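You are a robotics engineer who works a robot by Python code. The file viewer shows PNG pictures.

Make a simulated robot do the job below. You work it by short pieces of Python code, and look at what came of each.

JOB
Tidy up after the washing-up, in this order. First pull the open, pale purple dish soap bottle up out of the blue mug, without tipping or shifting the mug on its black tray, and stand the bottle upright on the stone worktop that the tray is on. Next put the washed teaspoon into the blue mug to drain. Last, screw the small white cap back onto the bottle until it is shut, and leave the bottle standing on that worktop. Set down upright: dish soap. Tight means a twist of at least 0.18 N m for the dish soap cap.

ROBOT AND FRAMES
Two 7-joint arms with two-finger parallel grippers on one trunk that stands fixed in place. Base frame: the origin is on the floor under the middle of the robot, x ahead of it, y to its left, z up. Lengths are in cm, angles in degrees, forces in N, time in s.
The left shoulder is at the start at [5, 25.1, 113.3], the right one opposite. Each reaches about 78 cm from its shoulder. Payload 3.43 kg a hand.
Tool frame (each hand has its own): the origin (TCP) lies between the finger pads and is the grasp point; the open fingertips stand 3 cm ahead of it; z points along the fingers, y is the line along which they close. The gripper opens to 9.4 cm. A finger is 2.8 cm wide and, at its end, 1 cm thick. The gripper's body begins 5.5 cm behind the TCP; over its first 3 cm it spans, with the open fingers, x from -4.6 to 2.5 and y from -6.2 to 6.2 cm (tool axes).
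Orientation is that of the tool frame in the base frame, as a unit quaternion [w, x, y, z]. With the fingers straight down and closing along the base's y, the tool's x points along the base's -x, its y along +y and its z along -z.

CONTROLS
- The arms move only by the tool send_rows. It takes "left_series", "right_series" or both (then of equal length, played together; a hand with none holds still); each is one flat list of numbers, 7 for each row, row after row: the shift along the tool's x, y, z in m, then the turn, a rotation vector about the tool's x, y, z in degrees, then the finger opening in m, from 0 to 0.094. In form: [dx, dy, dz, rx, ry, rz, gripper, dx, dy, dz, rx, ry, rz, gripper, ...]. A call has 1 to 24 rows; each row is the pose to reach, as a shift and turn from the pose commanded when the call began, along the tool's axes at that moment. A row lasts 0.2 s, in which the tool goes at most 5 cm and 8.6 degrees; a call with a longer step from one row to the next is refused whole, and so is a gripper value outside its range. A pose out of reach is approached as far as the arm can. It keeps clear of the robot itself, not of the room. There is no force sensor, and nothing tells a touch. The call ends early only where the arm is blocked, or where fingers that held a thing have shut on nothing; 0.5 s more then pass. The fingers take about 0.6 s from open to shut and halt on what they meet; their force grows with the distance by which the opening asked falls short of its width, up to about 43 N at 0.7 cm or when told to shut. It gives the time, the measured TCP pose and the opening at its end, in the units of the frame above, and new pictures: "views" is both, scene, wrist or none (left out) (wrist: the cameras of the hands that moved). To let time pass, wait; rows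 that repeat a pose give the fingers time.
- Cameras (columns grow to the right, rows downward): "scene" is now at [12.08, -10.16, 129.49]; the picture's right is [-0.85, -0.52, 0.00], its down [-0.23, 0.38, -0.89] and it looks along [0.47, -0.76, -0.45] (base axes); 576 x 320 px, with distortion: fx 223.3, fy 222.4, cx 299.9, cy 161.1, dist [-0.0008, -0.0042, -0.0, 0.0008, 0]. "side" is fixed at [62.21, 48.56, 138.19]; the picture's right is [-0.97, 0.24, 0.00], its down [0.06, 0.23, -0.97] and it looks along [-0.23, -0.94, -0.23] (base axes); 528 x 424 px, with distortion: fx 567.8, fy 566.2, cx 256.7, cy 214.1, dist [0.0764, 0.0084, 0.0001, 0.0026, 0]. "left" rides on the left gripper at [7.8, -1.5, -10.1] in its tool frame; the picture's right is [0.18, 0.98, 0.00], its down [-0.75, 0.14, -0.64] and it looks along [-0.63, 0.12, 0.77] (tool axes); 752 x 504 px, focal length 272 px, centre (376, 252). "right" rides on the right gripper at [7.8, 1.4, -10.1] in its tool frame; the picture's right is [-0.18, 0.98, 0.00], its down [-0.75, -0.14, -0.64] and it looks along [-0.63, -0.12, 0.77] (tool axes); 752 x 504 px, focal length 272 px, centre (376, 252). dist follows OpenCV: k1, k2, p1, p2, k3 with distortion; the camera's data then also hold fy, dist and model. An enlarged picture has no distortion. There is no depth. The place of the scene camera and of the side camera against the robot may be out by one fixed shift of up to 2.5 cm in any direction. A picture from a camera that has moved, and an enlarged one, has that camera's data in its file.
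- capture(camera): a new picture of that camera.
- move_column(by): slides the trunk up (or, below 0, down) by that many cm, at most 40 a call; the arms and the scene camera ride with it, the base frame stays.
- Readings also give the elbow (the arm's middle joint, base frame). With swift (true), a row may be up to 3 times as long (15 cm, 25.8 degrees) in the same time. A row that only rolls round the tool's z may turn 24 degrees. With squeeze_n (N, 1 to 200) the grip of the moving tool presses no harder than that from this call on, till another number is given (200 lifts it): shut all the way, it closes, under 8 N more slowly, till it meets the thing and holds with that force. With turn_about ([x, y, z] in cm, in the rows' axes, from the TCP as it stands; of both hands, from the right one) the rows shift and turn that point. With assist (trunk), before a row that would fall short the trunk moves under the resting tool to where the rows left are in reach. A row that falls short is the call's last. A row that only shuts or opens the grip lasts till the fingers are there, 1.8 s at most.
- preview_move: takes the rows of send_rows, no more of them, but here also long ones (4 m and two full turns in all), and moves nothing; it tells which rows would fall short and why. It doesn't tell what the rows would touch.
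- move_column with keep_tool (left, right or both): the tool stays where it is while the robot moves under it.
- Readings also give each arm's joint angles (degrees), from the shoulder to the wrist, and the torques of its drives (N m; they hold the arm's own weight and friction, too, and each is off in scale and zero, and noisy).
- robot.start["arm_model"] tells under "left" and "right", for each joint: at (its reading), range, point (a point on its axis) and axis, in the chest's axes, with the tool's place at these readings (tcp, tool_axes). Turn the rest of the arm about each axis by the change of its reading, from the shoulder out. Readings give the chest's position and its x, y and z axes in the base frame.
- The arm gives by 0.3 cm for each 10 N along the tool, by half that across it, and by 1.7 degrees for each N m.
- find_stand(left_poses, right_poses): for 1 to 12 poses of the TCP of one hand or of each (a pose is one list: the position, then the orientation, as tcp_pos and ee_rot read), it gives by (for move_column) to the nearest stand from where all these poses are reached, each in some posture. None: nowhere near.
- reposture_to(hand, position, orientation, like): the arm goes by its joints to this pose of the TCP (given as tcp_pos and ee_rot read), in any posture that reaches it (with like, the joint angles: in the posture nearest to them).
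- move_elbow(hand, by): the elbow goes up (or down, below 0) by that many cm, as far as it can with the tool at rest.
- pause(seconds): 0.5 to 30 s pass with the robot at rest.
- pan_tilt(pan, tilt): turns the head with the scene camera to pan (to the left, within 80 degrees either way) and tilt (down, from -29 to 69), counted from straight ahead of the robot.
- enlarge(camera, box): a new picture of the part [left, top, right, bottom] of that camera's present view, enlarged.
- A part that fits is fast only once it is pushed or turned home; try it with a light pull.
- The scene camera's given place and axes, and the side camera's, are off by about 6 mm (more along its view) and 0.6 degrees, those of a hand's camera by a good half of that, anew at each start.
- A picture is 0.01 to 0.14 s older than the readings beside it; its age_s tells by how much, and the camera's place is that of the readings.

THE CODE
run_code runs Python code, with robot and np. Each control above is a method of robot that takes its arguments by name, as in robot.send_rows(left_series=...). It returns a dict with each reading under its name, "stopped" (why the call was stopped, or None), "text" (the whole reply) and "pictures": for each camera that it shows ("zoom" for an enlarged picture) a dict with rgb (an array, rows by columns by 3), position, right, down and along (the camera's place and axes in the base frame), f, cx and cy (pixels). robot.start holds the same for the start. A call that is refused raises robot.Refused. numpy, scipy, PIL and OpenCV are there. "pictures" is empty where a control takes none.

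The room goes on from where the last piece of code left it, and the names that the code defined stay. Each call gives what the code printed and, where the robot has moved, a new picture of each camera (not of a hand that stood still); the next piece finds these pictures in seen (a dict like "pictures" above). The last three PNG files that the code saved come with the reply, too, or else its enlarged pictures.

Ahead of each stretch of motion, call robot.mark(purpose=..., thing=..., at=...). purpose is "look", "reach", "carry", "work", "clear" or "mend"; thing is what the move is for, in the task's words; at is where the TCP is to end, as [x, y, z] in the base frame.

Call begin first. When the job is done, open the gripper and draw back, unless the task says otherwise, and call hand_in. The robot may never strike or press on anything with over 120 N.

Request:
begin()

```text
The code runs in /workdir/runs/start0.
t: 0.0
left_tcp_pos: [27.78, -3.17, 134.73]
left_ee_rot: [0.001, -0.001, 1.0, -0.001]
left_opening: 9.41
left_joint angles: [154.9, -5.8, -98.4, 52.5, -26.7, 115.2, -111.2]
left_joint torques: [6.91, 5.61, 1.5, -4.23, 0.03, 0.03, 0.0]
left_elbow: [17.7, 20.28, 139.86]
right_tcp_pos: [34.99, -36.79, 129.91]
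right_ee_rot: [0.0, 0.0, 1.0, 0.0]
right_opening: 9.39
right_joint angles: [-8.2, 139.4, 34.2, 78.1, 138.2, -113.1, 18.0]
right_joint torques: [6.11, 6.97, 3.53, -3.18, -0.03, -0.02, 0.04]
right_elbow: [9.94, -43.8, 136.2]
trunk travel left (down, up): [-34.9, 8.3]
chest position: [0.01, 0.05, 113.26]
chest axes: [[1.0, 0.0, 0.0], [0.0, 1.0, 0.0], [0.0, 0.0, 1.0]]
head pan, tilt: [-58.5, 26.5]
at 0 s; pictures: scene, right, left, side
```

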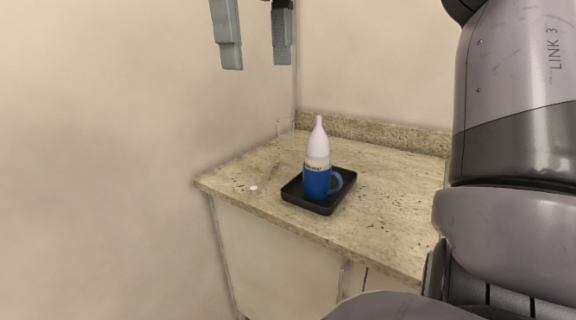

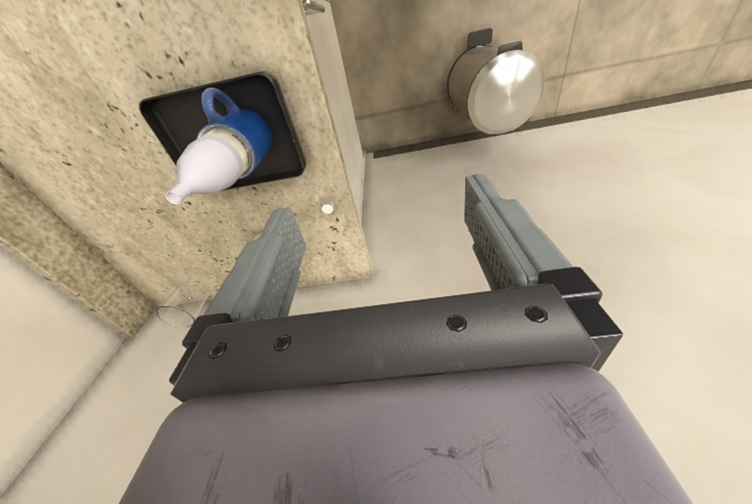

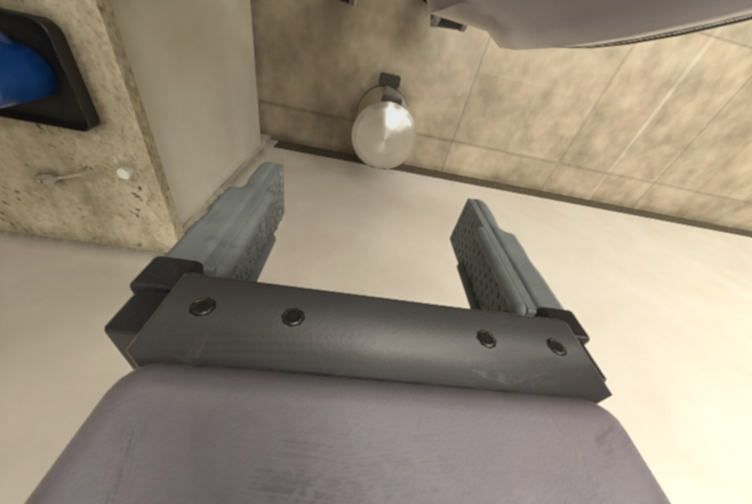

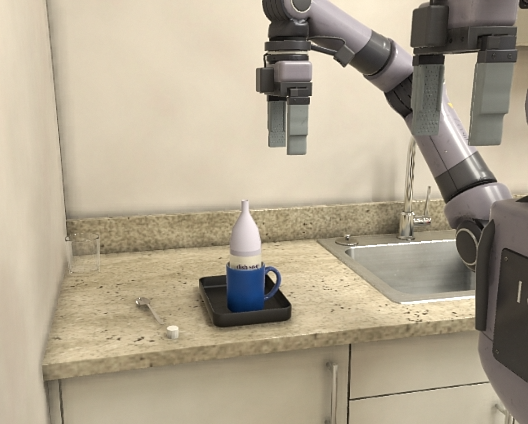

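```python
import json
print(robot.start.keys())
for k,v in robot.start.items():
    if k not in('pictures','text'): print(k, v)
for k,p in robot.start['pictures'].items():
    print(k,{a:b for a,b in p.items() if a!='rgb'})
r=robot.enlarge(camera='side',box=[180,185,310,335])
print(r['text'])
Z1=r['pictures']['zoom']; print({a:b for a,b in Z1.items() if a!='rgb'},Z1['rgb'].shape)
r=robot.enlarge(camera='side',box=[115,280,205,350]);Z2=r['pictures']['zoom']
r=robot.enlarge(camera='scene',box=[230,105,370,225]);Z3=r['pictures']['zoom']
```

```text
dict_keys(['stopped', 'text', 't', 'left_tcp_pos', 'left_ee_rot', 'left_opening', 'left_joint angles', 'left_joint torques', 'left_elbow', 'right_tcp_pos', 'right_ee_rot', 'right_opening', 'right_joint angles', 'right_joint torques', 'right_elbow', 'trunk travel left (down, up)', 'chest position', 'chest axes', 'head pan, tilt', 'pictures', 'arm_model'])
stopped None
t 0.0
left_tcp_pos [27.78, -3.17, 134.73]
left_ee_rot [0.001, -0.001, 1.0, -0.001]
left_opening 9.41
left_joint angles [154.9, -5.8, -98.4, 52.5, -26.7, 115.2, -111.2]
left_joint torques [6.91, 5.61, 1.5, -4.23, 0.03, 0.03, 0.0]
left_elbow [17.7, 20.28, 139.86]
right_tcp_pos [34.99, -36.79, 129.91]
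right_ee_rot [0.0, 0.0, 1.0, 0.0]
right_opening 9.39
right_joint angles [-8.2, 139.4, 34.2, 78.1, 138.2, -113.1, 18.0]
right_joint torques [6.11, 6.97, 3.53, -3.18, -0.03, -0.02, 0.04]
right_elbow [9.94, -43.8, 136.2]
trunk travel left (down, up) [-34.9, 8.3]
chest position [0.01, 0.05, 113.26]
chest axes [[1.0, 0.0, 0.0], [0.0, 1.0, 0.0], [0.0, 0.0, 1.0]]
head pan, tilt [-58.5, 26.5]
arm_model {'left': {'at': [154.86, -5.85, -98.38, 52.5, -26.73, 115.16, -111.2], 'range': [[-66.0, 170.0], [-23.0, 147.0], [-147.0, 147.0], [2.0, 144.0], [-164.0, 164.0], [-115.0, 115.0], [-172.0, 172.0]], 'point': [[5.0, 18.67, 0.0], [5.0, 25.11, 0.0], [8.77, 24.2, 8.04], [17.76, 20.11, 26.49], [21.34, 13.38, 32.04], [27.77, -3.12, 40.4], [27.77, -3.13, 34.9]], 'axis': [[0.0, -1.0, 0.0], [-0.9053, 0.0, 0.4249], [-0.4226, 0.1019, -0.9006], [0.9019, 0.145, -0.4069], [-0.328, 0.8428, -0.4267], [0.9319, 0.3627, -0.0001], [-0.0005, 0.0017, 1.0]], 'slides': [False, False, False, False, False, False, False], 'tcp': [27.78, -3.15, 21.4], 'tool_axes': [[-1.0, -0.0012, -0.0005], [-0.0012, 1.0, -0.0017], [0.0005, -0.0017, -1.0]]}, 'right': {'at': [-8.25, 139.42, 34.25, 78.15, 138.21, -113.13, 18.02], 'range': [[-66.0, 170.0], [-23.0, 147.0], [-147.0, 147.0], [2.0, 144.0], [-164.0, 164.0], [-115.0, 115.0], [-172.0, 172.0]], 'point': [[5.0, -18.67, 0.0], [5.0, -25.11, 0.0], [5.97, -30.92, 6.71], [9.98, -43.62, 22.86], [17.9, -42.44, 27.85], [35.02, -36.87, 35.54], [35.02, -36.87, 30.04]], 'axis': [[0.0, -1.0, 0.0], [-0.9897, 0.0, 0.1434], [0.1089, -0.6505, 0.7516], [-0.4798, 0.6278, 0.6129], [0.8744, 0.2847, 0.3929], [0.3096, -0.9509, -0.0001], [0.0, 0.0001, -1.0]], 'slides': [False, False, False, False, False, False, False], 'tcp': [35.02, -36.87, 16.54], 'tool_axes': [[-1.0, -0.0003, 0.0], [-0.0003,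 1.0, 0.0001], [0.0, 0.0001, -1.0]]}}
scene {'position': array([ 12.08, -10.16, 129.49]), 'right': array([-0.8523, -0.523 ,  0.    ]), 'down': array([-0.2335,  0.3805, -0.8948]), 'along': array([ 0.468 , -0.7627, -0.4464]), 'f': 223.3, 'cx': 299.9, 'cy': 161.1, 'fy': 222.4, 'dist': array([-0.0008, -0.0042, -0.    ,  0.0008,  0.    ]), 'model': 'radial', 'age_s': 0.046}
right {'position': array([ 27.23, -35.39, 140.08]), 'right': array([1.842e-01, 9.829e-01, 3.000e-04]), 'down': array([ 0.7542, -0.1415,  0.6412]), 'along': array([ 0.6303, -0.1179, -0.7673]), 'f': 271.8, 'cx': 376.0, 'cy': 252.0, 'age_s': 0.023}
left {'position': array([ 20.02,  -4.72, 144.8 ]), 'right': array([-1.853e-01,  9.827e-01, -6.000e-04]), 'down': array([0.7538, 0.1425, 0.6416]), 'along': array([ 0.6305,  0.1185, -0.7671]), 'f': 271.8, 'cx': 376.0, 'cy': 252.0, 'age_s': 0.026}
side {'position': array([ 62.21,  48.56, 138.19]), 'right': array([-0.9705,  0.2412,  0.    ]), 'down': array([ 0.0566,  0.2278, -0.9721]), 'along': array([-0.2345, -0.9434, -0.2348]), 'f': 567.8, 'cx': 256.7, 'cy': 214.1, 'fy': 566.2, 'dist': array([0.0764, 0.0084, 0.0001, 0.0026, 0.    ]), 'model': 'radial', 'age_s': 0.019}
2.83 times; it has an f, cx and cy of its own
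{'position': array([ 62.21,  48.56, 138.19]), 'right': array([-0.9705,  0.2412,  0.    ]), 'down': array([ 0.0566,  0.2278, -0.9721]), 'along': array([-0.2345, -0.9434, -0.2348]), 'f': 1609.1, 'cx': 297.1, 'cy': 82.5, 'age_s': 0.019} (425, 528, 3)
at 0 s; pictures: 002_zoom.png, 003_zoom.png, 004_zoom.png
```

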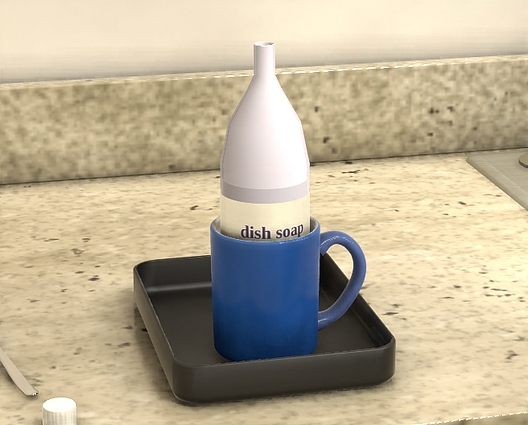

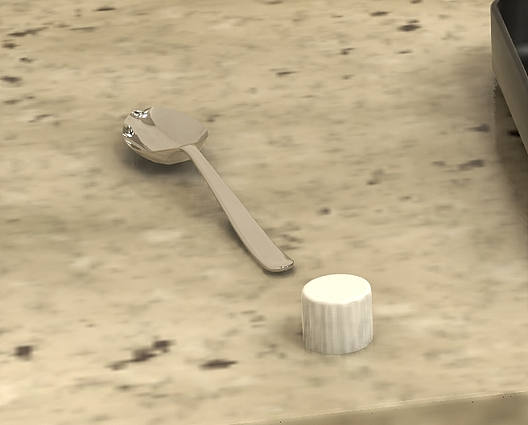

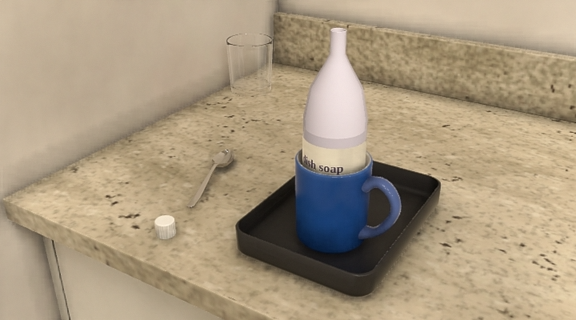

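```python
def show(p): print({a:(np.round(b,4).tolist() if hasattr(b,'shape') else b) for a,b in p.items() if a!='rgb'},p['rgb'].shape)
show(Z2);show(Z3)
r=robot.enlarge(camera='right',box=[120,60,360,230]);Z4=r['pictures']['zoom'];show(Z4)
r=robot.enlarge(camera='left',box=[0,90,200,230]);Z5=r['pictures']['zoom'];show(Z5)
r=robot.enlarge(camera='side',box=[205,190,285,255]);Z6=r['pictures']['zoom'];show(Z6)
```

```text
{'position': [62.21, 48.56, 138.19], 'right': [-0.9705, 0.2412, 0.0], 'down': [0.0566, 0.2278, -0.9721], 'along': [-0.2345, -0.9434, -0.2348], 'f': 3344.7, 'cx': 831.5, 'cy': -380.8, 'age_s': 0.019} (425, 528, 3)
{'position': [12.08, -10.16, 129.49], 'right': [-0.8523, -0.523, 0.0], 'down': [-0.2335, 0.3805, -0.8948], 'along': [0.468, -0.7627, -0.4464], 'f': 592.6, 'cx': 287.8, 'cy': 149.6, 'age_s': 0.046} (320, 576, 3)
{'position': [27.23, -35.39, 140.08], 'right': [0.1842, 0.9829, 0.0003], 'down': [0.7542, -0.1415, 0.6412], 'along': [0.6303, -0.1179, -0.7673], 'f': 805.9, 'cx': 779.2, 'cy': 569.2, 'age_s': 0.023} (504, 752, 3)
{'position': [20.02, -4.72, 144.8], 'right': [-0.1853, 0.9827, -0.0006], 'down': [0.7538, 0.1425, 0.6416], 'along': [0.6305, 0.1185, -0.7671], 'f': 978.6, 'cx': 1353.6, 'cy': 583.2, 'age_s': 0.026} (504, 752, 3)
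{'position': [62.21, 48.56, 138.19], 'right': [-0.9705, 0.2412, 0.0], 'down': [0.0566, 0.2278, -0.9721], 'along': [-0.2345, -0.9434, -0.2348], 'f': 3700.3, 'cx': 340.3, 'cy': 157.5, 'age_s': 0.019} (425, 528, 3)
at 0 s; pictures: 005_zoom.png, 006_zoom.png, 007_zoom.png
```

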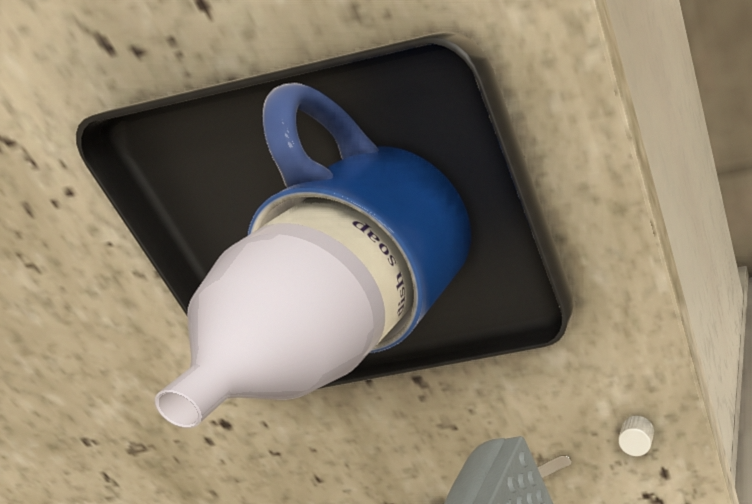

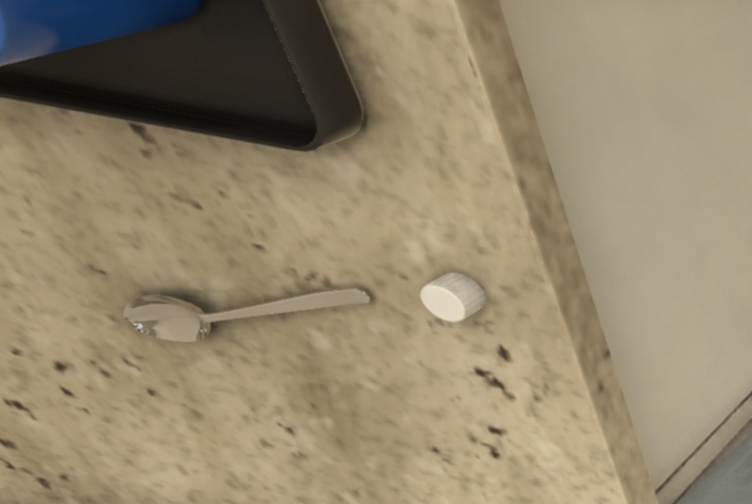

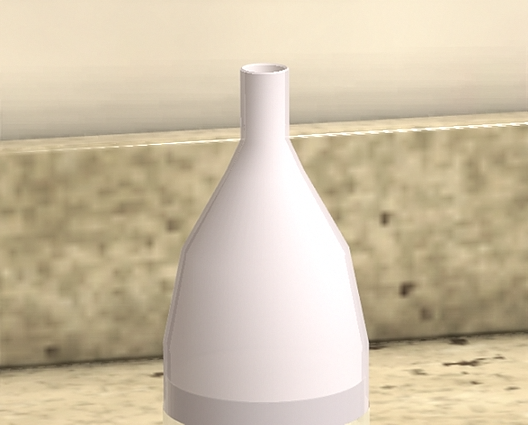

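```python
import cv2
from scipy.spatial.transform import Rotation as Rot
def ray(p,u,v):
    if 'dist' in p:
        K=np.array([[p['f'],0,p['cx']],[0,p.get('fy',p['f']),p['cy']],[0,0,1]])
        x,y=cv2.undistortPoints(np.array([[[u,v]]],float),K,np.array(p['dist']))[0,0]
    else:
        x,y=(u-p['cx'])/p['f'],(v-p['cy'])/p['f']
    d=x*np.array(p['right'])+y*np.array(p['down'])+np.array(p['along'])
    return np.array(p['position'],float),d/np.linalg.norm(d)
def tri(*obs):
    A=np.zeros((3,3));b=np.zeros(3);rs=[]
    for p,u,v in obs:
        o,d=ray(p,u,v);M=np.eye(3)-np.outer(d,d);A+=M;b+=M@o;rs.append((o,M))
    X=np.linalg.solve(A,b)
    return np.round(X,2),[round(float(np.linalg.norm(M@(X-o))),2) for o,M in rs]
def onz(p,u,v,z):
    o,d=ray(p,u,v);return np.round(o+d*(z-o[2])/d[2],2)
def proj(p,X):
    D=np.array(X,float)-p['position'];z=D@p['along']
    return np.array([p['cx']+p['f']*(D@p['right'])/z,p['cy']+p.get('fy',p['f'])*(D@p['down'])/z]).T
print('cap top',tri((Z2,336.5,289),(Z3,164,221),(Z4,635,441),(Z5,443,303)))
print('cap top hands',tri((Z4,635,441),(Z5,443,303)))
print('cap top fixed',tri((Z2,336.5,289),(Z3,164,221)))
print('spoon end',tri((Z2,283,267),(Z3,191,206),(Z4,569,460),(Z5,368,297)))
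print('spoon end hands',tri((Z4,569,460),(Z5,368,297)))
print('spoon neck',tri((Z2,189,148),(Z3,216,166),(Z5,205,318)))
print('mouth',tri((Z6,265,68),(Z3,338.5,30),(Z4,178,408)))
print('mouth',tri((Z6,265,68),(Z3,338.5,30)),tri((Z6,265,68),(Z4,178,408)),tri((Z3,338.5,30),(Z4,178,408)))
```

```text
cap top (array([ 53.26, -50.71,  92.38]), [0.5, 0.14, 0.47, 0.83])
cap top hands (array([ 52.14, -49.84,  93.72]), [0.48, 0.48])
cap top fixed (array([ 53.69, -51.08,  92.26]), [0.08, 0.08])
spoon end (array([ 54.58, -56.38,  90.81]), [0.44, 0.31, 0.61, 0.73])
spoon end hands (array([ 53.56, -55.27,  92.15]), [0.53, 0.53])
spoon neck (array([ 57.27, -65.83,  91.43]), [0.29, 0.37, 0.61])
mouth (array([ 37.3 , -59.78, 114.18]), [0.35, 0.49, 0.45])
mouth (array([ 37.44, -60.86, 114.1 ]), [0.14, 0.14]) (array([ 37.46, -59.55, 114.05]), [0.3, 0.3]) (array([ 36.65, -58.73, 114.83]), [0.26, 0.26])
at 0 s; pictures: none, as the robot has not moved
```

```python
S=robot.start['pictures']
print('counter corner',tri((S['side'],43,365),(S['scene'],194,180),(S['right'],371,277),(S['left'],174,252)))
print('back corner (worktop)',tri((S['side'],68,255),(S['scene'],295,128),(S['right'],156,303)))
for z in (90.5,):
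    print('front edge side',onz(S['side'],43,365,z),onz(S['side'],470,315,z))
    print('front edge right',onz(S['right'],371,277,z),onz(S['right'],303,10,z))
    print('wall edge',onz(S['right'],371,277,z),onz(S['right'],297,287,z), onz(S['left'],0,233,z))
    print('sink',onz(S['side'],318,240,z),onz(S['side'],397,304,z))
    print('glass',onz(S['side'],86,270,z),onz(Z3,251,88,z))
# tray top corners
print('tray FL',tri((Z1,181,369),(Z3,238,230),(Z4,564,338),(Z5,312,146)))
print('tray FR',tri((Z1,392,345),(Z3,362,277),(Z4,455,42)))
print('tray BR',tri((Z3,438,181),(Z4,82,128)))
print('tray BL',onz(Z1,138,264,93.2))
# mug
d=np.linalg.norm(np.array([37.4,-60.8,100])-Z1['position']); dz=(np.array([37.4,-60.8,100])-Z1['position'])@Z1['along']
print('scale',dz/Z1['f'])
print('mug dia',(320-210)*dz/Z1['f'],'bottle',(310-220)*dz/Z1['f'], (370-164)*(dz-1)/Z6['f'],'neck',(289-241)*(dz-3.2)/Z6['f'])
def at_axis(p,u,v,xy):
    o,d=ray(p,u,v);t=((np.array(xy)-o[:2])@d[:2])/(d[:2]@d[:2]);return np.round(o+t*d,2)
ax=(37.44,-60.86)
for nm,u,v in [('mouth',265,68),('neckbase',241,140),('s1',182,250),('s2',164,345),('band',164,378)]:
    print(nm,at_axis(Z6,u,v,ax))
for nm,u,v in [('rimL',210,227),('rimR',320,225),('botL',214,347),('botR',318,345),('handle',367,268)]:
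    print(nm,at_axis(Z1,u,v,ax))
print('handle outer',tri((Z1,362,268),(Z3,394,203),(Z4,283,100)))
```

```text
counter corner (array([ 75.46, -46.57,  90.53]), [0.57, 0.53, 0.87, 1.8])
back corner (worktop) (array([  75.88, -108.62,   90.57]), [0.4, 0.7, 0.84])
front edge side [ 75.93 -46.12  90.5 ] [ -6.4  -47.21  90.5 ]
front edge right [ 75.97 -45.82  90.5 ] [ 23.87 -44.87  90.5 ]
wall edge [ 75.97 -45.82  90.5 ] [ 76.02 -65.93  90.5 ] [ 75.86 -88.46  90.5 ]
sink [   4.73 -106.37   90.5 ] [  5.25 -55.74  90.5 ]
glass [ 71.06 -94.89  90.5 ] [ 72.23 -95.09  90.5 ]
tray FL (array([ 44.75, -52.75,  93.22]), [0.45, 0.21, 0.76, 0.85])
tray FR (array([ 29.85, -52.17,  93.54]), [0.46, 0.25, 0.31])
tray BR (array([ 29.31, -71.89,  94.5 ]), [0.33, 0.33])
tray BL [ 44.95 -74.42  93.2 ]
scale 0.07330506556460133
mug dia 8.063557212106147 bottle 6.59745590081412 6.511030804529362 neck 1.4885951647163742
mouth [ 37.42 -60.86 113.95]
neckbase [ 38.16 -61.02 111.66]
s1 [ 40.   -61.38 108.14]
s2 [ 40.58 -61.48 105.06]
band [ 40.6  -61.48 103.97]
rimL [ 41.39 -61.61 100.28]
rimR [ 33.54 -59.83 100.38]
botL [ 41.21 -61.58  90.87]
botR [ 33.65 -59.86  90.96]
handle [ 30.25 -58.72  97.15]
handle outer (array([ 30.16, -59.92,  97.  ]), [0.29, 0.53, 0.29])
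at 0 s; pictures: none, as the robot has not moved
```

```python
r=robot.enlarge(camera='side',box=[225,40,345,165]);Z7=r['pictures']['zoom'];show(Z7)
r=robot.enlarge(camera='side',box=[400,40,528,160]);Z8=r['pictures']['zoom'];show(Z8)
r=robot.enlarge(camera='right',box=[200,150,600,350]);Z9=r['pictures']['zoom'];show(Z9)
def Rtool(az,tilt=0.0):
    # tool x toward azimuth az when fingers down; tilt>0 swings fingers toward az
    R0=Rot.from_matrix(np.array([[1,0,0],[0,-1,0],[0,0,-1.]]))
    return Rot.from_euler('z',az,degrees=True)*R0*Rot.from_euler('y',tilt,degrees=True)
def q_of(R):
    x,y,z,w=R.as_quat();return [float(w),float(x),float(y),float(z)]
def R_of(q): return Rot.from_quat([q[1],q[2],q[3],q[0]])
print(np.round(Rtool(180).as_matrix(),2),np.round(Rtool(270,30).as_matrix(),2))
poses=[[37.3,-59.8,114.8]+q_of(Rtool(180)),[37.3,-59.8,127]+q_of(Rtool(180)),[17,-64,114.5]+q_of(Rtool(270)),[55,-58,93.3]+q_of(Rtool(286,28)),[53.3,-50.7,93.8]+q_of(Rtool(270)),[37.3,-59.8,105]+q_of(Rtool(150,-40))]
print(robot.find_stand(right_poses=poses)['text'])
print(robot.find_stand(left_poses=[[15,-51,100]+q_of(Rtool(280,80))])['text'])
```

```text
{'position': [62.21, 48.56, 138.19], 'right': [-0.9705, 0.2412, 0.0], 'down': [0.0566, 0.2278, -0.9721], 'along': [-0.2345, -0.9434, -0.2348], 'f': 1942.3, 'cx': 167.6, 'cy': 592.8, 'age_s': 0.019} (425, 528, 3)
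{'position': [62.21, 48.56, 138.19], 'right': [-0.9705, 0.2412, 0.0], 'down': [0.0566, 0.2278, -0.9721], 'along': [-0.2345, -0.9434, -0.2348], 'f': 2024.5, 'cx': -424.3, 'cy': 614.4, 'age_s': 0.019} (425, 528, 3)
{'position': [27.23, -35.39, 140.08], 'right': [0.1842, 0.9829, 0.0003], 'down': [0.7542, -0.1415, 0.6412], 'along': [0.6303, -0.1179, -0.7673], 'f': 511.0, 'cx': 330.9, 'cy': 255.8, 'age_s': 0.023} (504, 752, 3)
[[-1.  0.  0.]
 [ 0.  1.  0.]
 [ 0.  0. -1.]] [[-0.   -1.   -0.  ]
 [-0.87  0.   -0.5 ]
 [ 0.5   0.   -0.87]]
by: None
by: None
at 0 s; pictures: scene, side, 008_zoom.png, 009_zoom.png, 010_zoom.png
```

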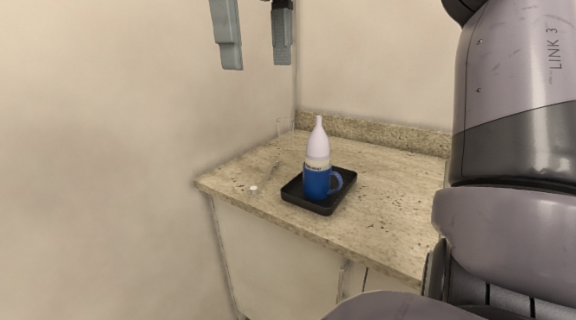

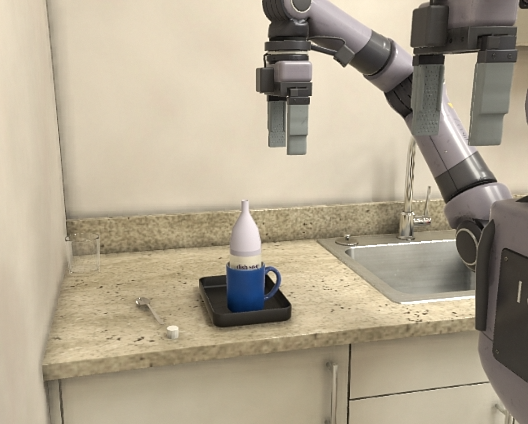

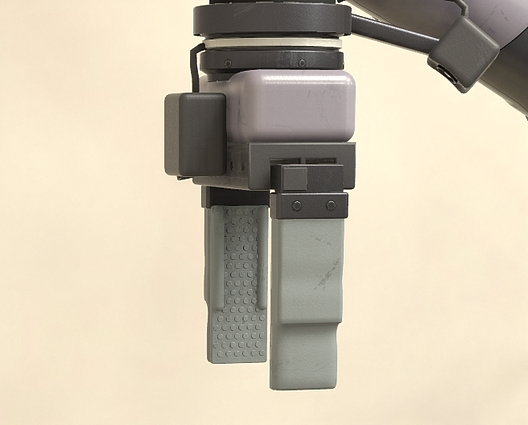

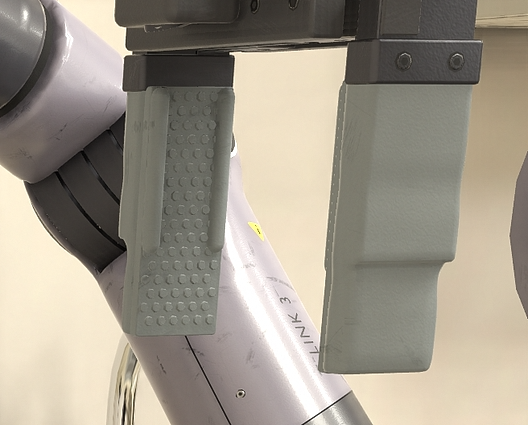

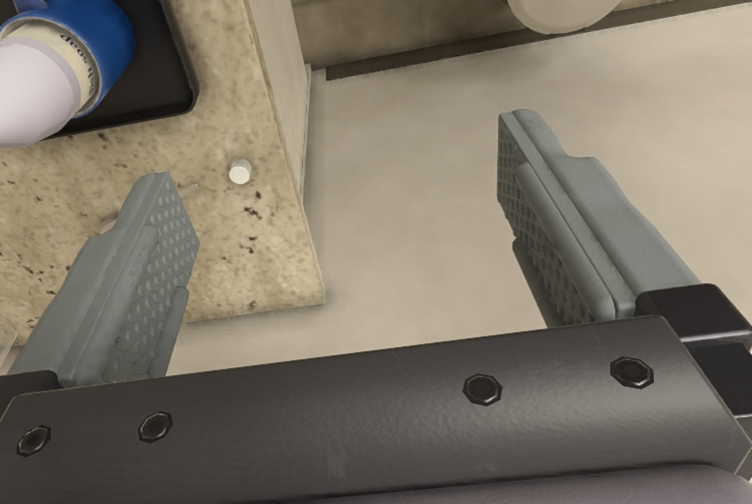

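```python
from scipy.optimize import least_squares
AM=robot.start['arm_model']
def fk(q,side='right',cz=113.26):
    m=AM[side];R=np.eye(3);t=np.zeros(3);pts=[];axs=[]
    for i in range(7):
        p=np.array(m['point'][i]);a=np.array(m['axis'][i]);a=a/np.linalg.norm(a)
        pts.append(R@p+t);axs.append(R@a)
        Ri=Rot.from_rotvec(a*np.radians(q[i]-m['at'][i])).as_matrix()
        t=t+R@(p-Ri@p);R=R@Ri
    c=np.array([0.01,0.05,cz])
    return R@np.array(m['tcp'])+t+c, Rot.from_matrix(R@np.array(m['tool_axes']).T), np.array(pts)+c, np.array(axs)
def ik(P,R,q0,side='right',cz=113.26,w=0.002):
    lo,hi=np.array(AM[side]['range']).T
    q0=np.clip(np.array(q0,float),lo+.5,hi-.5)
    def f(q):
        p,r,_,_=fk(q,side,cz)
        return np.r_[p-P,20*(r*R.inv()).as_rotvec(),w*(q-q0)]
    s=least_squares(f,q0,bounds=(lo,hi),max_nfev=60)
    return s.x,np.linalg.norm(s.fun[:6])
q0=robot.start['right_joint angles']
print(fk(q0)[0],fk(q0)[2][[1,3,5]])
for cz in (113.26,120):
    q=q0
    for ps in poses:
        q,e=ik(np.array(ps[:3]),R_of(ps[3:]),q,cz=cz)
        print(cz,ps[:3],np.round(q),round(e,2),np.round(fk(q,cz=cz)[2][3]))
for ps in poses: print(robot.find_stand(right_poses=[ps])['text'])
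```

```text
[ 35.03410674 -36.85592688 129.82275267] [[  5.01       -25.06       113.26      ]
 [  9.9699661  -43.57924072 136.11687121]
 [ 35.00749118 -36.86880096 148.82272967]]
113.26 [37.3, -59.8, 114.8] [ -15.  118.   18.   64.  115. -102.  -15.] 0.0 [ 11. -51. 127.]
113.26 [37.3, -59.8, 127] [ -26.  139.   11.   30.  133. -115.  -34.] 0.01 [ 17. -44. 133.]
113.26 [17, -64, 114.5] [  40.  133.  -43.   86.  121.  -97. -121.] 0.0 [ -6. -48. 129.]
113.26 [55, -58, 93.3] [ -62.  147.    4.   56.  127.  -48. -104.] 0.0 [ 28. -41. 123.]
113.26 [53.3, -50.7, 93.8] [ -63.  142.   17.   50.  146.  -68. -104.] 0.0 [ 27. -43. 122.]
113.26 [37.3, -59.8, 105] [ -1. 147. -43. 111. 138.  -9.  13.] 0.02 [  7. -42. 137.]
120 [37.3, -59.8, 114.8] [-14. 111.  14.  73. 110. -95. -11.] 0.0 [ 10. -53. 130.]
120 [37.3, -59.8, 127] [ -18.  125.   21.   54.  118. -108.  -20.] 0.0 [ 12. -49. 136.]
120 [17, -64, 114.5] [  44.  132.  -54.   94.  118.  -87. -119.] 0.0 [ -7. -48. 134.]
120 [55, -58, 93.3] [-66. 147.   1.  63. 123. -36. -96.] 1.96 [ 29. -41. 128.]
120 [53.3, -50.7, 93.8] [ -66.  147.    2.   57.  162.  -52. -110.] 1.38 [ 29. -41. 128.]
120 [37.3, -59.8, 105] [ 17. 122. -45. 112.  71. -27.  61.] 0.01 [  2. -51. 134.]
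by: 0.0
by: None
by: 0.0
by: 0.0
by: 0.0
by: 0.0
at 0 s; pictures: scene, side
```

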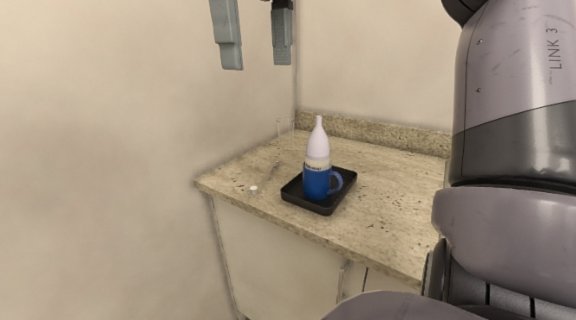

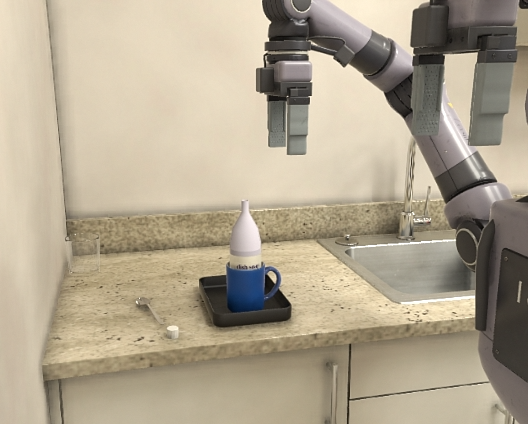

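```python
from scipy.spatial.transform import Slerp
class C: pass
C.P=np.array([35.0,-36.8,129.9]);C.R=Rtool(180);C.g=9.4
def rows_of(pl):
    out=[]
    for P,R,g in pl:
        d=C.R.inv().apply(np.array(P,float)-C.P)/100
        rv=np.degrees((C.R.inv()*R).as_rotvec())
        out+= [float(x) for x in (*d,*rv,min(0.094,max(0,g/100)))]
    return out
for az in (120,150,180,210,240,270):
    print(az,[robot.find_stand(right_poses=[[37.3,-59.8,z]+q_of(Rtool(az))])['text'] for z in (123,125,127,129)])
for az in (180,240,270):
    pl=[([37.3,-59.8,121],Rtool(az),5),([37.3,-59.8,114.8],Rtool(az),5),([37.3,-59.8,121],Rtool(az),5),([37.3,-59.8,124],Rtool(az),5),([37.3,-59.8,126.5],Rtool(az),5)]
    print(az,robot.preview_move(right_series=rows_of(pl))['text'])
```

```text
120 ['by: 0.0', 'by: None', 'by: None', 'by: None']
150 ['by: 0.0', 'by: None', 'by: None', 'by: None']
180 ['by: 0.0', 'by: None', 'by: None', 'by: None']
210 ['by: 0.0', 'by: None', 'by: None', 'by: None']
240 ['by: 0.0', 'by: None', 'by: None', 'by: None']
270 ['by: 0.0', 'by: None', 'by: None', 'by: None']
180 every row is in reach
240 every row is in reach
270 every row is in reach
at 0 s; pictures: scene, side
```

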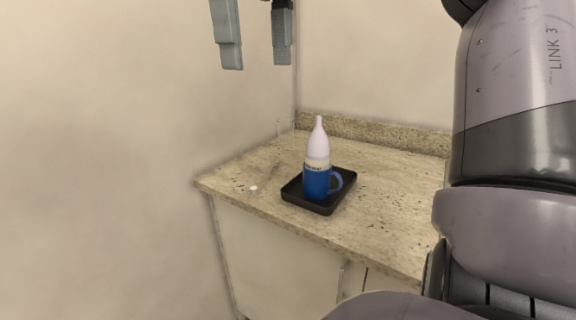

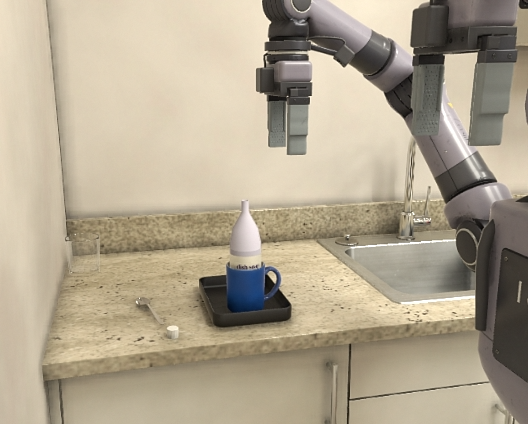

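```python
for zt in (127,128,129,131):
    pl=[([37.3,-59.8,121],Rtool(200),5),([37.3,-59.8,114.8],Rtool(200),5),([37.3,-59.8,zt],Rtool(200),5)]
    print(zt,robot.preview_move(right_series=rows_of(pl))['text'])
pl=[([37.3,-59.8,121],Rtool(200),5),([37.3,-59.8,114.8],Rtool(200),5),([37.3,-59.8,126.5],Rtool(200),5),([18,-63,126.5],Rtool(260),5),([18,-63,114.5],Rtool(260),5),([18,-63,120],Rtool(260),5),
([45,-55,112],Rtool(280,15),5),([55,-58,93.3],Rtool(286,22),5),([52,-56,112],Rtool(270,10),5),([37.3,-59.8,116],Rtool(150,-48),5),([37.3,-59.8,105],Rtool(150,-48),5),([37.3,-58,112],Rtool(150,-48),5),([53.3,-50.7,100],Rtool(260),5),([53.3,-50.7,93.8],Rtool(260),5),([45,-50.7,115],Rtool(260),5),([18,-63,120],Rtool(260),5),([18,-63,116],Rtool(260),5)]
print(robot.preview_move(right_series=rows_of(pl))['text'])
```

```text
127 every row is in reach
128 every row is in reach
129 right hand would fall short: row 3 (row 3: joint 2, 6 at its end (1 is at the shoulder); short by 0.7 cm and 0.0 degrees; the last pose is in reach with the trunk moved by 5.0 cm; with assist the robot looks for a place from which the rows are in reach)
131 right hand would fall short: row 3 (row 3: joint 2, 5, 6 at its end (1 is at the shoulder); short by 2.6 cm and 0.0 degrees; the last pose is in reach with the trunk moved by 5.0 cm; with assist the robot looks for a place from which the rows are in reach)
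every row is in reach
at 0 s; pictures: scene, side
```

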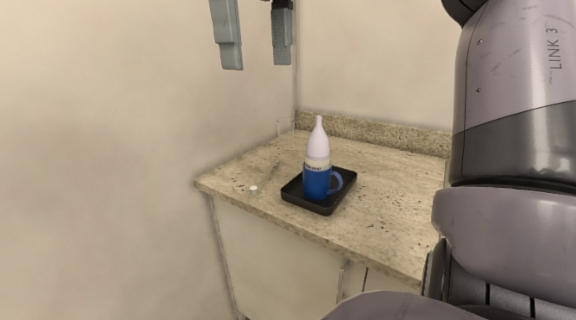

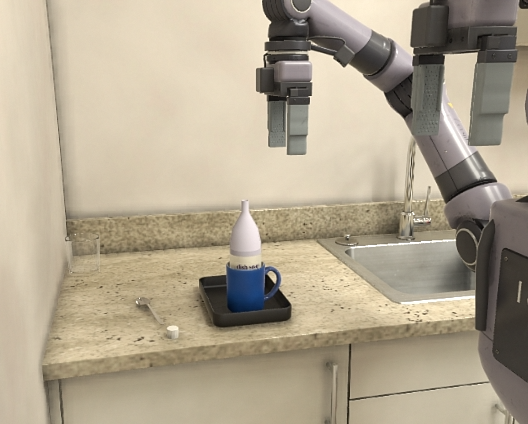

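```python
from PIL import Image
POSE0=(np.array(robot.start['right_tcp_pos']),R_of(robot.start['right_ee_rot']))
def overlay(p,pts,name,col=(255,0,0),polys=()):
    im=np.ascontiguousarray(p['rgb']).copy()
    for X in pts:
        u,v=proj(p,X);cv2.drawMarker(im,(int(round(u)),int(round(v))),col,cv2.MARKER_CROSS,9,1)
    for pl in polys:
        uv=proj(p,np.array(pl));cv2.polylines(im,[np.round(uv*16).astype(np.int32)],True,(0,255,0),1,cv2.LINE_AA,4)
    Image.fromarray(im).save(name)
tips=[POSE0[0]+POSE0[1].apply([x,y,3]) for x in(-1.4,1.4) for y in(-4.7,4.7,-5.7,5.7)]
FA=robot.enlarge(camera='right',box=[230,190,356,274])['pictures']['zoom'];overlay(FA,tips,'a.png');show(FA)
FB=robot.enlarge(camera='right',box=[420,160,546,244])['pictures']['zoom'];overlay(FB,tips,'b.png');show(FB)
print([proj(FA,t).round(1) for t in tips]);print([proj(FB,t).round(1) for t in tips])
```

```text
{'position': [27.23, -35.39, 140.08], 'right': [0.1842, 0.9829, 0.0003], 'down': [0.7542, -0.1415, 0.6412], 'along': [0.6303, -0.1179, -0.7673], 'f': 1622.4, 'cx': 871.4, 'cy': 371.4, 'age_s': 0.023} (504, 752, 3)
{'position': [27.23, -35.39, 140.08], 'right': [0.1842, 0.9829, 0.0003], 'down': [0.7542, -0.1415, 0.6412], 'along': [0.6303, -0.1179, -0.7673], 'f': 1622.4, 'cx': -262.6, 'cy': 550.4, 'age_s': 0.023} (504, 752, 3)
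[array([449.9, 305.6]), array([1387.4,  161.6]), array([357.5, 319.8]), array([1495.1,  145.1]), array([343.3,  66.8]), array([1392.8, -115. ]), array([240.8,  84.6]), array([1514.5, -136.1])]
[array([-684.1,  484.6]), array([253.4, 340.6]), array([-776.5,  498.8]), array([361.1, 324.1]), array([-790.7,  245.8]), array([258.8,  64. ]), array([-893.2,  263.6]), array([380.5,  42.9])]
at 0 s; pictures: a.png, b.png
```

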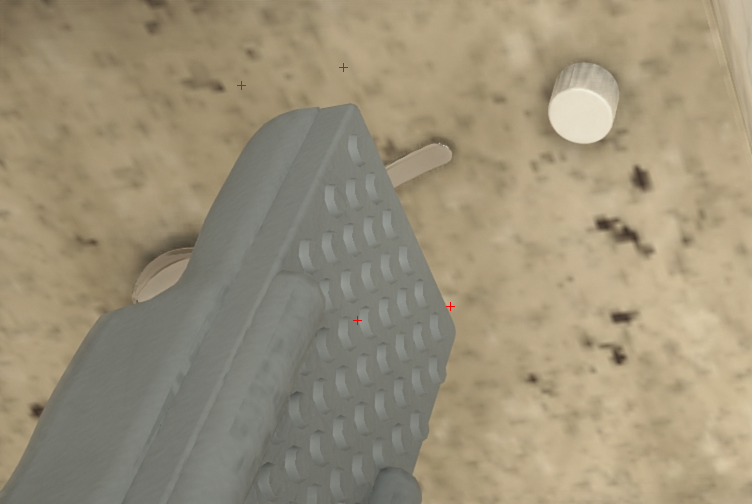

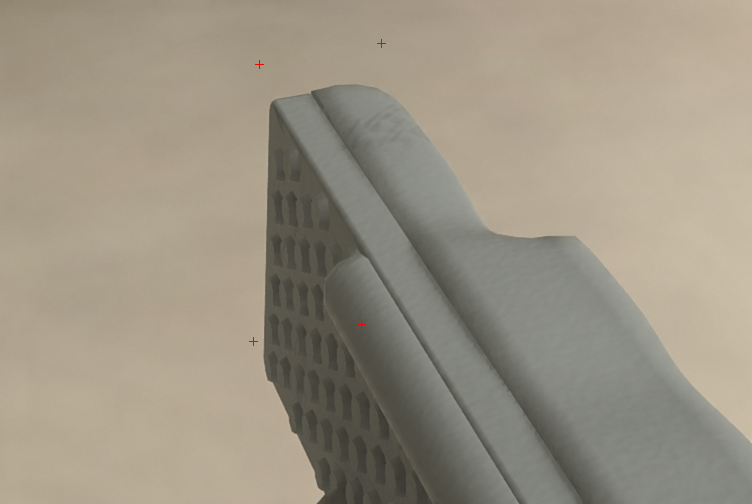

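```python
from scipy.interpolate import PchipInterpolator, CubicSpline
C.s=np.array([35.0,-36.8,129.9,180,0,9.4])   # x,y,z,az,tilt,opening
LOG=[];VIEWS=[]
def plan(wps,vmax=3.6,wmax=7.5,nmin=3,ease=True):
    W=np.array([C.s]+[list(w) for w in wps],float)
    seg=[max(np.linalg.norm(b[:3]-a[:3])/vmax,np.hypot(b[3]-a[3],b[4]-a[4])/wmax,0.05) for a,b in zip(W[:-1],W[1:])]
    u=np.r_[0,np.cumsum(seg)];f=PchipInterpolator(u,W,axis=0)
    uu=np.linspace(0,u[-1],600);X=f(uu);d=np.diff(X,axis=0)
    c=np.r_[0,np.cumsum(np.maximum(np.maximum(np.linalg.norm(d[:,:3],axis=1)/vmax,np.hypot(d[:,3],d[:,4])/wmax),1e-6))]
    n=max(nmin,int(np.ceil(c[-1]+(2 if ease else 0))))
    v=np.minimum(np.minimum(np.arange(1,n+1),np.arange(n,0,-1))/3,1) if ease else np.ones(n)
    s=np.cumsum(v)/v.sum()*c[-1]
    return [f(np.interp(x,c,uu)) for x in s]
def pl_of(st): return [(s[:3],Rtool(s[3],s[4]),s[5]) for s in st]
def brief(r):
    print('t',r['t'],'stopped',r['stopped'],'pos',r['right_tcp_pos'],'open',r['right_opening'],'rot err',np.round(np.degrees((C.R.inv()*R_of(r['right_ee_rot'])).as_rotvec()),2))
    print('  q',r['right_joint angles'],'tau',r['right_joint torques'],'elbow',r['right_elbow'],'chest',r['chest position'])
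def send(st,quiet=False,**kw):
    for i in range(0,len(st),24):
        ch=st[i:i+24]
        r=robot.send_rows(right_series=rows_of(pl_of(ch)),**kw)
        C.s=np.array(ch[-1],float);C.P=C.s[:3].copy();C.R=Rtool(C.s[3],C.s[4]);C.last=r;LOG.append((C.s.copy(),r))
        if r['stopped']: print(r['text']);break
    if not quiet: brief(r)
    return r
def pose(): return np.array(C.last['right_tcp_pos']),R_of(C.last['right_ee_rot'])
def zoom(cam,box):
    p=robot.enlarge(camera=cam,box=[int(b) for b in box])['pictures']['zoom'];p['pose']=pose();return p
def view(name):
    p=robot.capture(camera='right')['pictures']['right'];p['pose']=pose();p['name']=name;VIEWS.append(p);return p
p=dict(S['right']);p['pose']=POSE0;p['name']='start';VIEWS.append(p)
for p in (Z4,FA,FB): p['pose']=POSE0
st=plan([[36.5,-53,124.5,203,0,6],[37.2,-59.6,120,215,0,5]])
print(len(st),robot.preview_move(right_series=rows_of(pl_of(st)))['text'])
robot.mark(purpose='reach',thing='dish soap bottle',at=[37.2,-59.6,114.9])
r=send(st);print(r['text'])
V1=view('hover')
```

```text
10 every row is in reach
t 2.5 stopped None pos [37.23, -59.69, 119.88] open 5.02 rot err [ 0.03 -0.11 -0.02]
  q [-16.9, 124.8, 19.2, 55.7, 118.8, -107.0, -53.8] tau [7.17, 11.55, 3.74, -1.95, -0.11, 0.05, 0.06] elbow [11.87, -49.16, 129.52] chest [0.01, 0.06, 113.26]
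t: 2.5
left_tcp_pos: [27.78, -3.16, 134.73]
left_ee_rot: [0.001, -0.001, 1.0, -0.001]
left_opening: 9.41
left_joint angles: [154.9, -5.8, -98.4, 52.5, -26.7, 115.2, -111.2]
left_joint torques: [6.74, 5.03, 1.44, -4.4, 0.03, 0.07, -0.01]
left_elbow: [17.7, 20.28, 139.86]
right_tcp_pos: [37.23, -59.69, 119.88]
right_ee_rot: [0.001, -0.301, 0.954, 0.0]
right_opening: 5.02
right_joint angles: [-16.9, 124.8, 19.2, 55.7, 118.8, -107.0, -53.8]
right_joint torques: [7.17, 11.55, 3.74, -1.95, -0.11, 0.05, 0.06]
right_elbow: [11.87, -49.16, 129.52]
right joints allow a turn about the tool's z of: [240.0, -120.0]
trunk travel left (down, up): [-34.9, 8.3]
chest position: [0.01, 0.06, 113.26]
chest axes: [[1.0, 0.0, 0.0], [0.0, 1.0, -0.0001], [0.0, 0.0001, 1.0]]
head pan, tilt: [-58.5, 26.5]
at 2 s; pictures: scene, right, side
```

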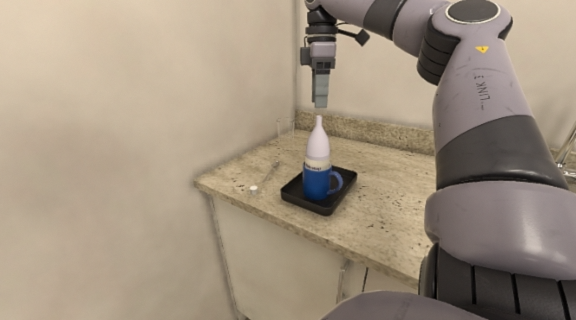

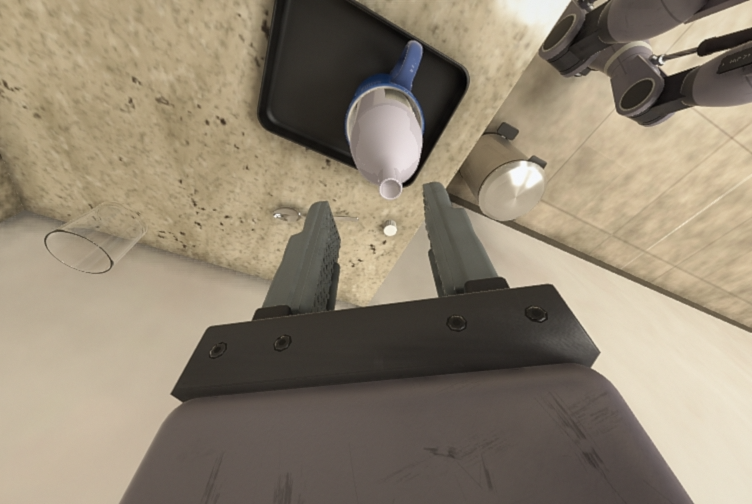

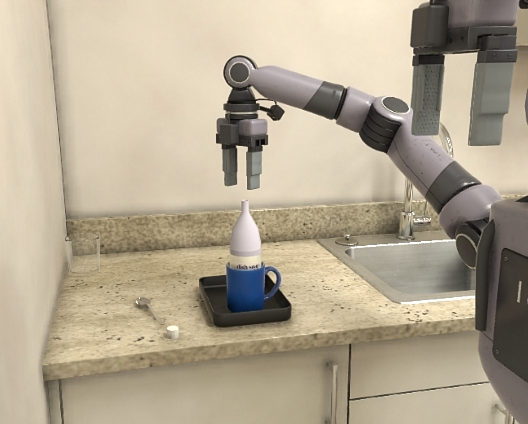

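```python
H1=zoom('right',[290,140,470,260]);show(H1)
H2=zoom('side',[198,150,286,221]);show(H2)
H3=zoom('scene',[272,85,368,139]);show(H3)
```

```text
{'position': [30.01, -62.85, 130.07], 'right': [-0.4137, 0.9104, -0.001], 'down': [0.6963, 0.3171, 0.6439], 'along': [0.5865, 0.2658, -0.7651], 'f': 1135.7, 'cx': 359.3, 'cy': 469.2, 'age_s': 0.045, 'pose': (array([ 37.23, -59.69, 119.88]), Rotation.from_matrix(array([[-8.18926011e-01, -5.73895943e-01,  1.90663104e-03],
                            [-5.73895943e-01,  8.18928010e-01,  6.01568074e-04],
                            [-1.90663104e-03, -6.01568074e-04, -9.99998001e-01]])))} (504, 752, 3)
{'position': [62.21, 48.56, 138.19], 'right': [-0.9705, 0.2412, 0.0], 'down': [0.0566, 0.2278, -0.9721], 'along': [-0.2345, -0.9434, -0.2348], 'f': 3391.2, 'cx': 351.6, 'cy': 383.5, 'age_s': 0.041, 'pose': (array([ 37.23, -59.69, 119.88]), Rotation.from_matrix(array([[-8.18926011e-01, -5.73895943e-01,  1.90663104e-03],
                            [-5.73895943e-01,  8.18928010e-01,  6.01568074e-04],
                            [-1.90663104e-03, -6.01568074e-04, -9.99998001e-01]])))} (425, 528, 3)
{'position': [12.08, -10.15, 129.49], 'right': [-0.8523, -0.5231, 0.0], 'down': [-0.2335, 0.3804, -0.8949], 'along': [0.468, -0.7627, -0.4463], 'f': 1318.1, 'cx': 169.3, 'cy': 450.9, 'age_s': 0.034, 'pose': (array([ 37.23, -59.69, 119.88]), Rotation.from_matrix(array([[-8.18926011e-01, -5.73895943e-01,  1.90663104e-03],
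                            [-5.73895943e-01,  8.18928010e-01,  6.01568074e-04],
                            [-1.90663104e-03, -6.01568074e-04, -9.99998001e-01]])))} (320, 576, 3)
at 2 s; pictures: 061_zoom.png, 062_zoom.png, 063_zoom.png
```

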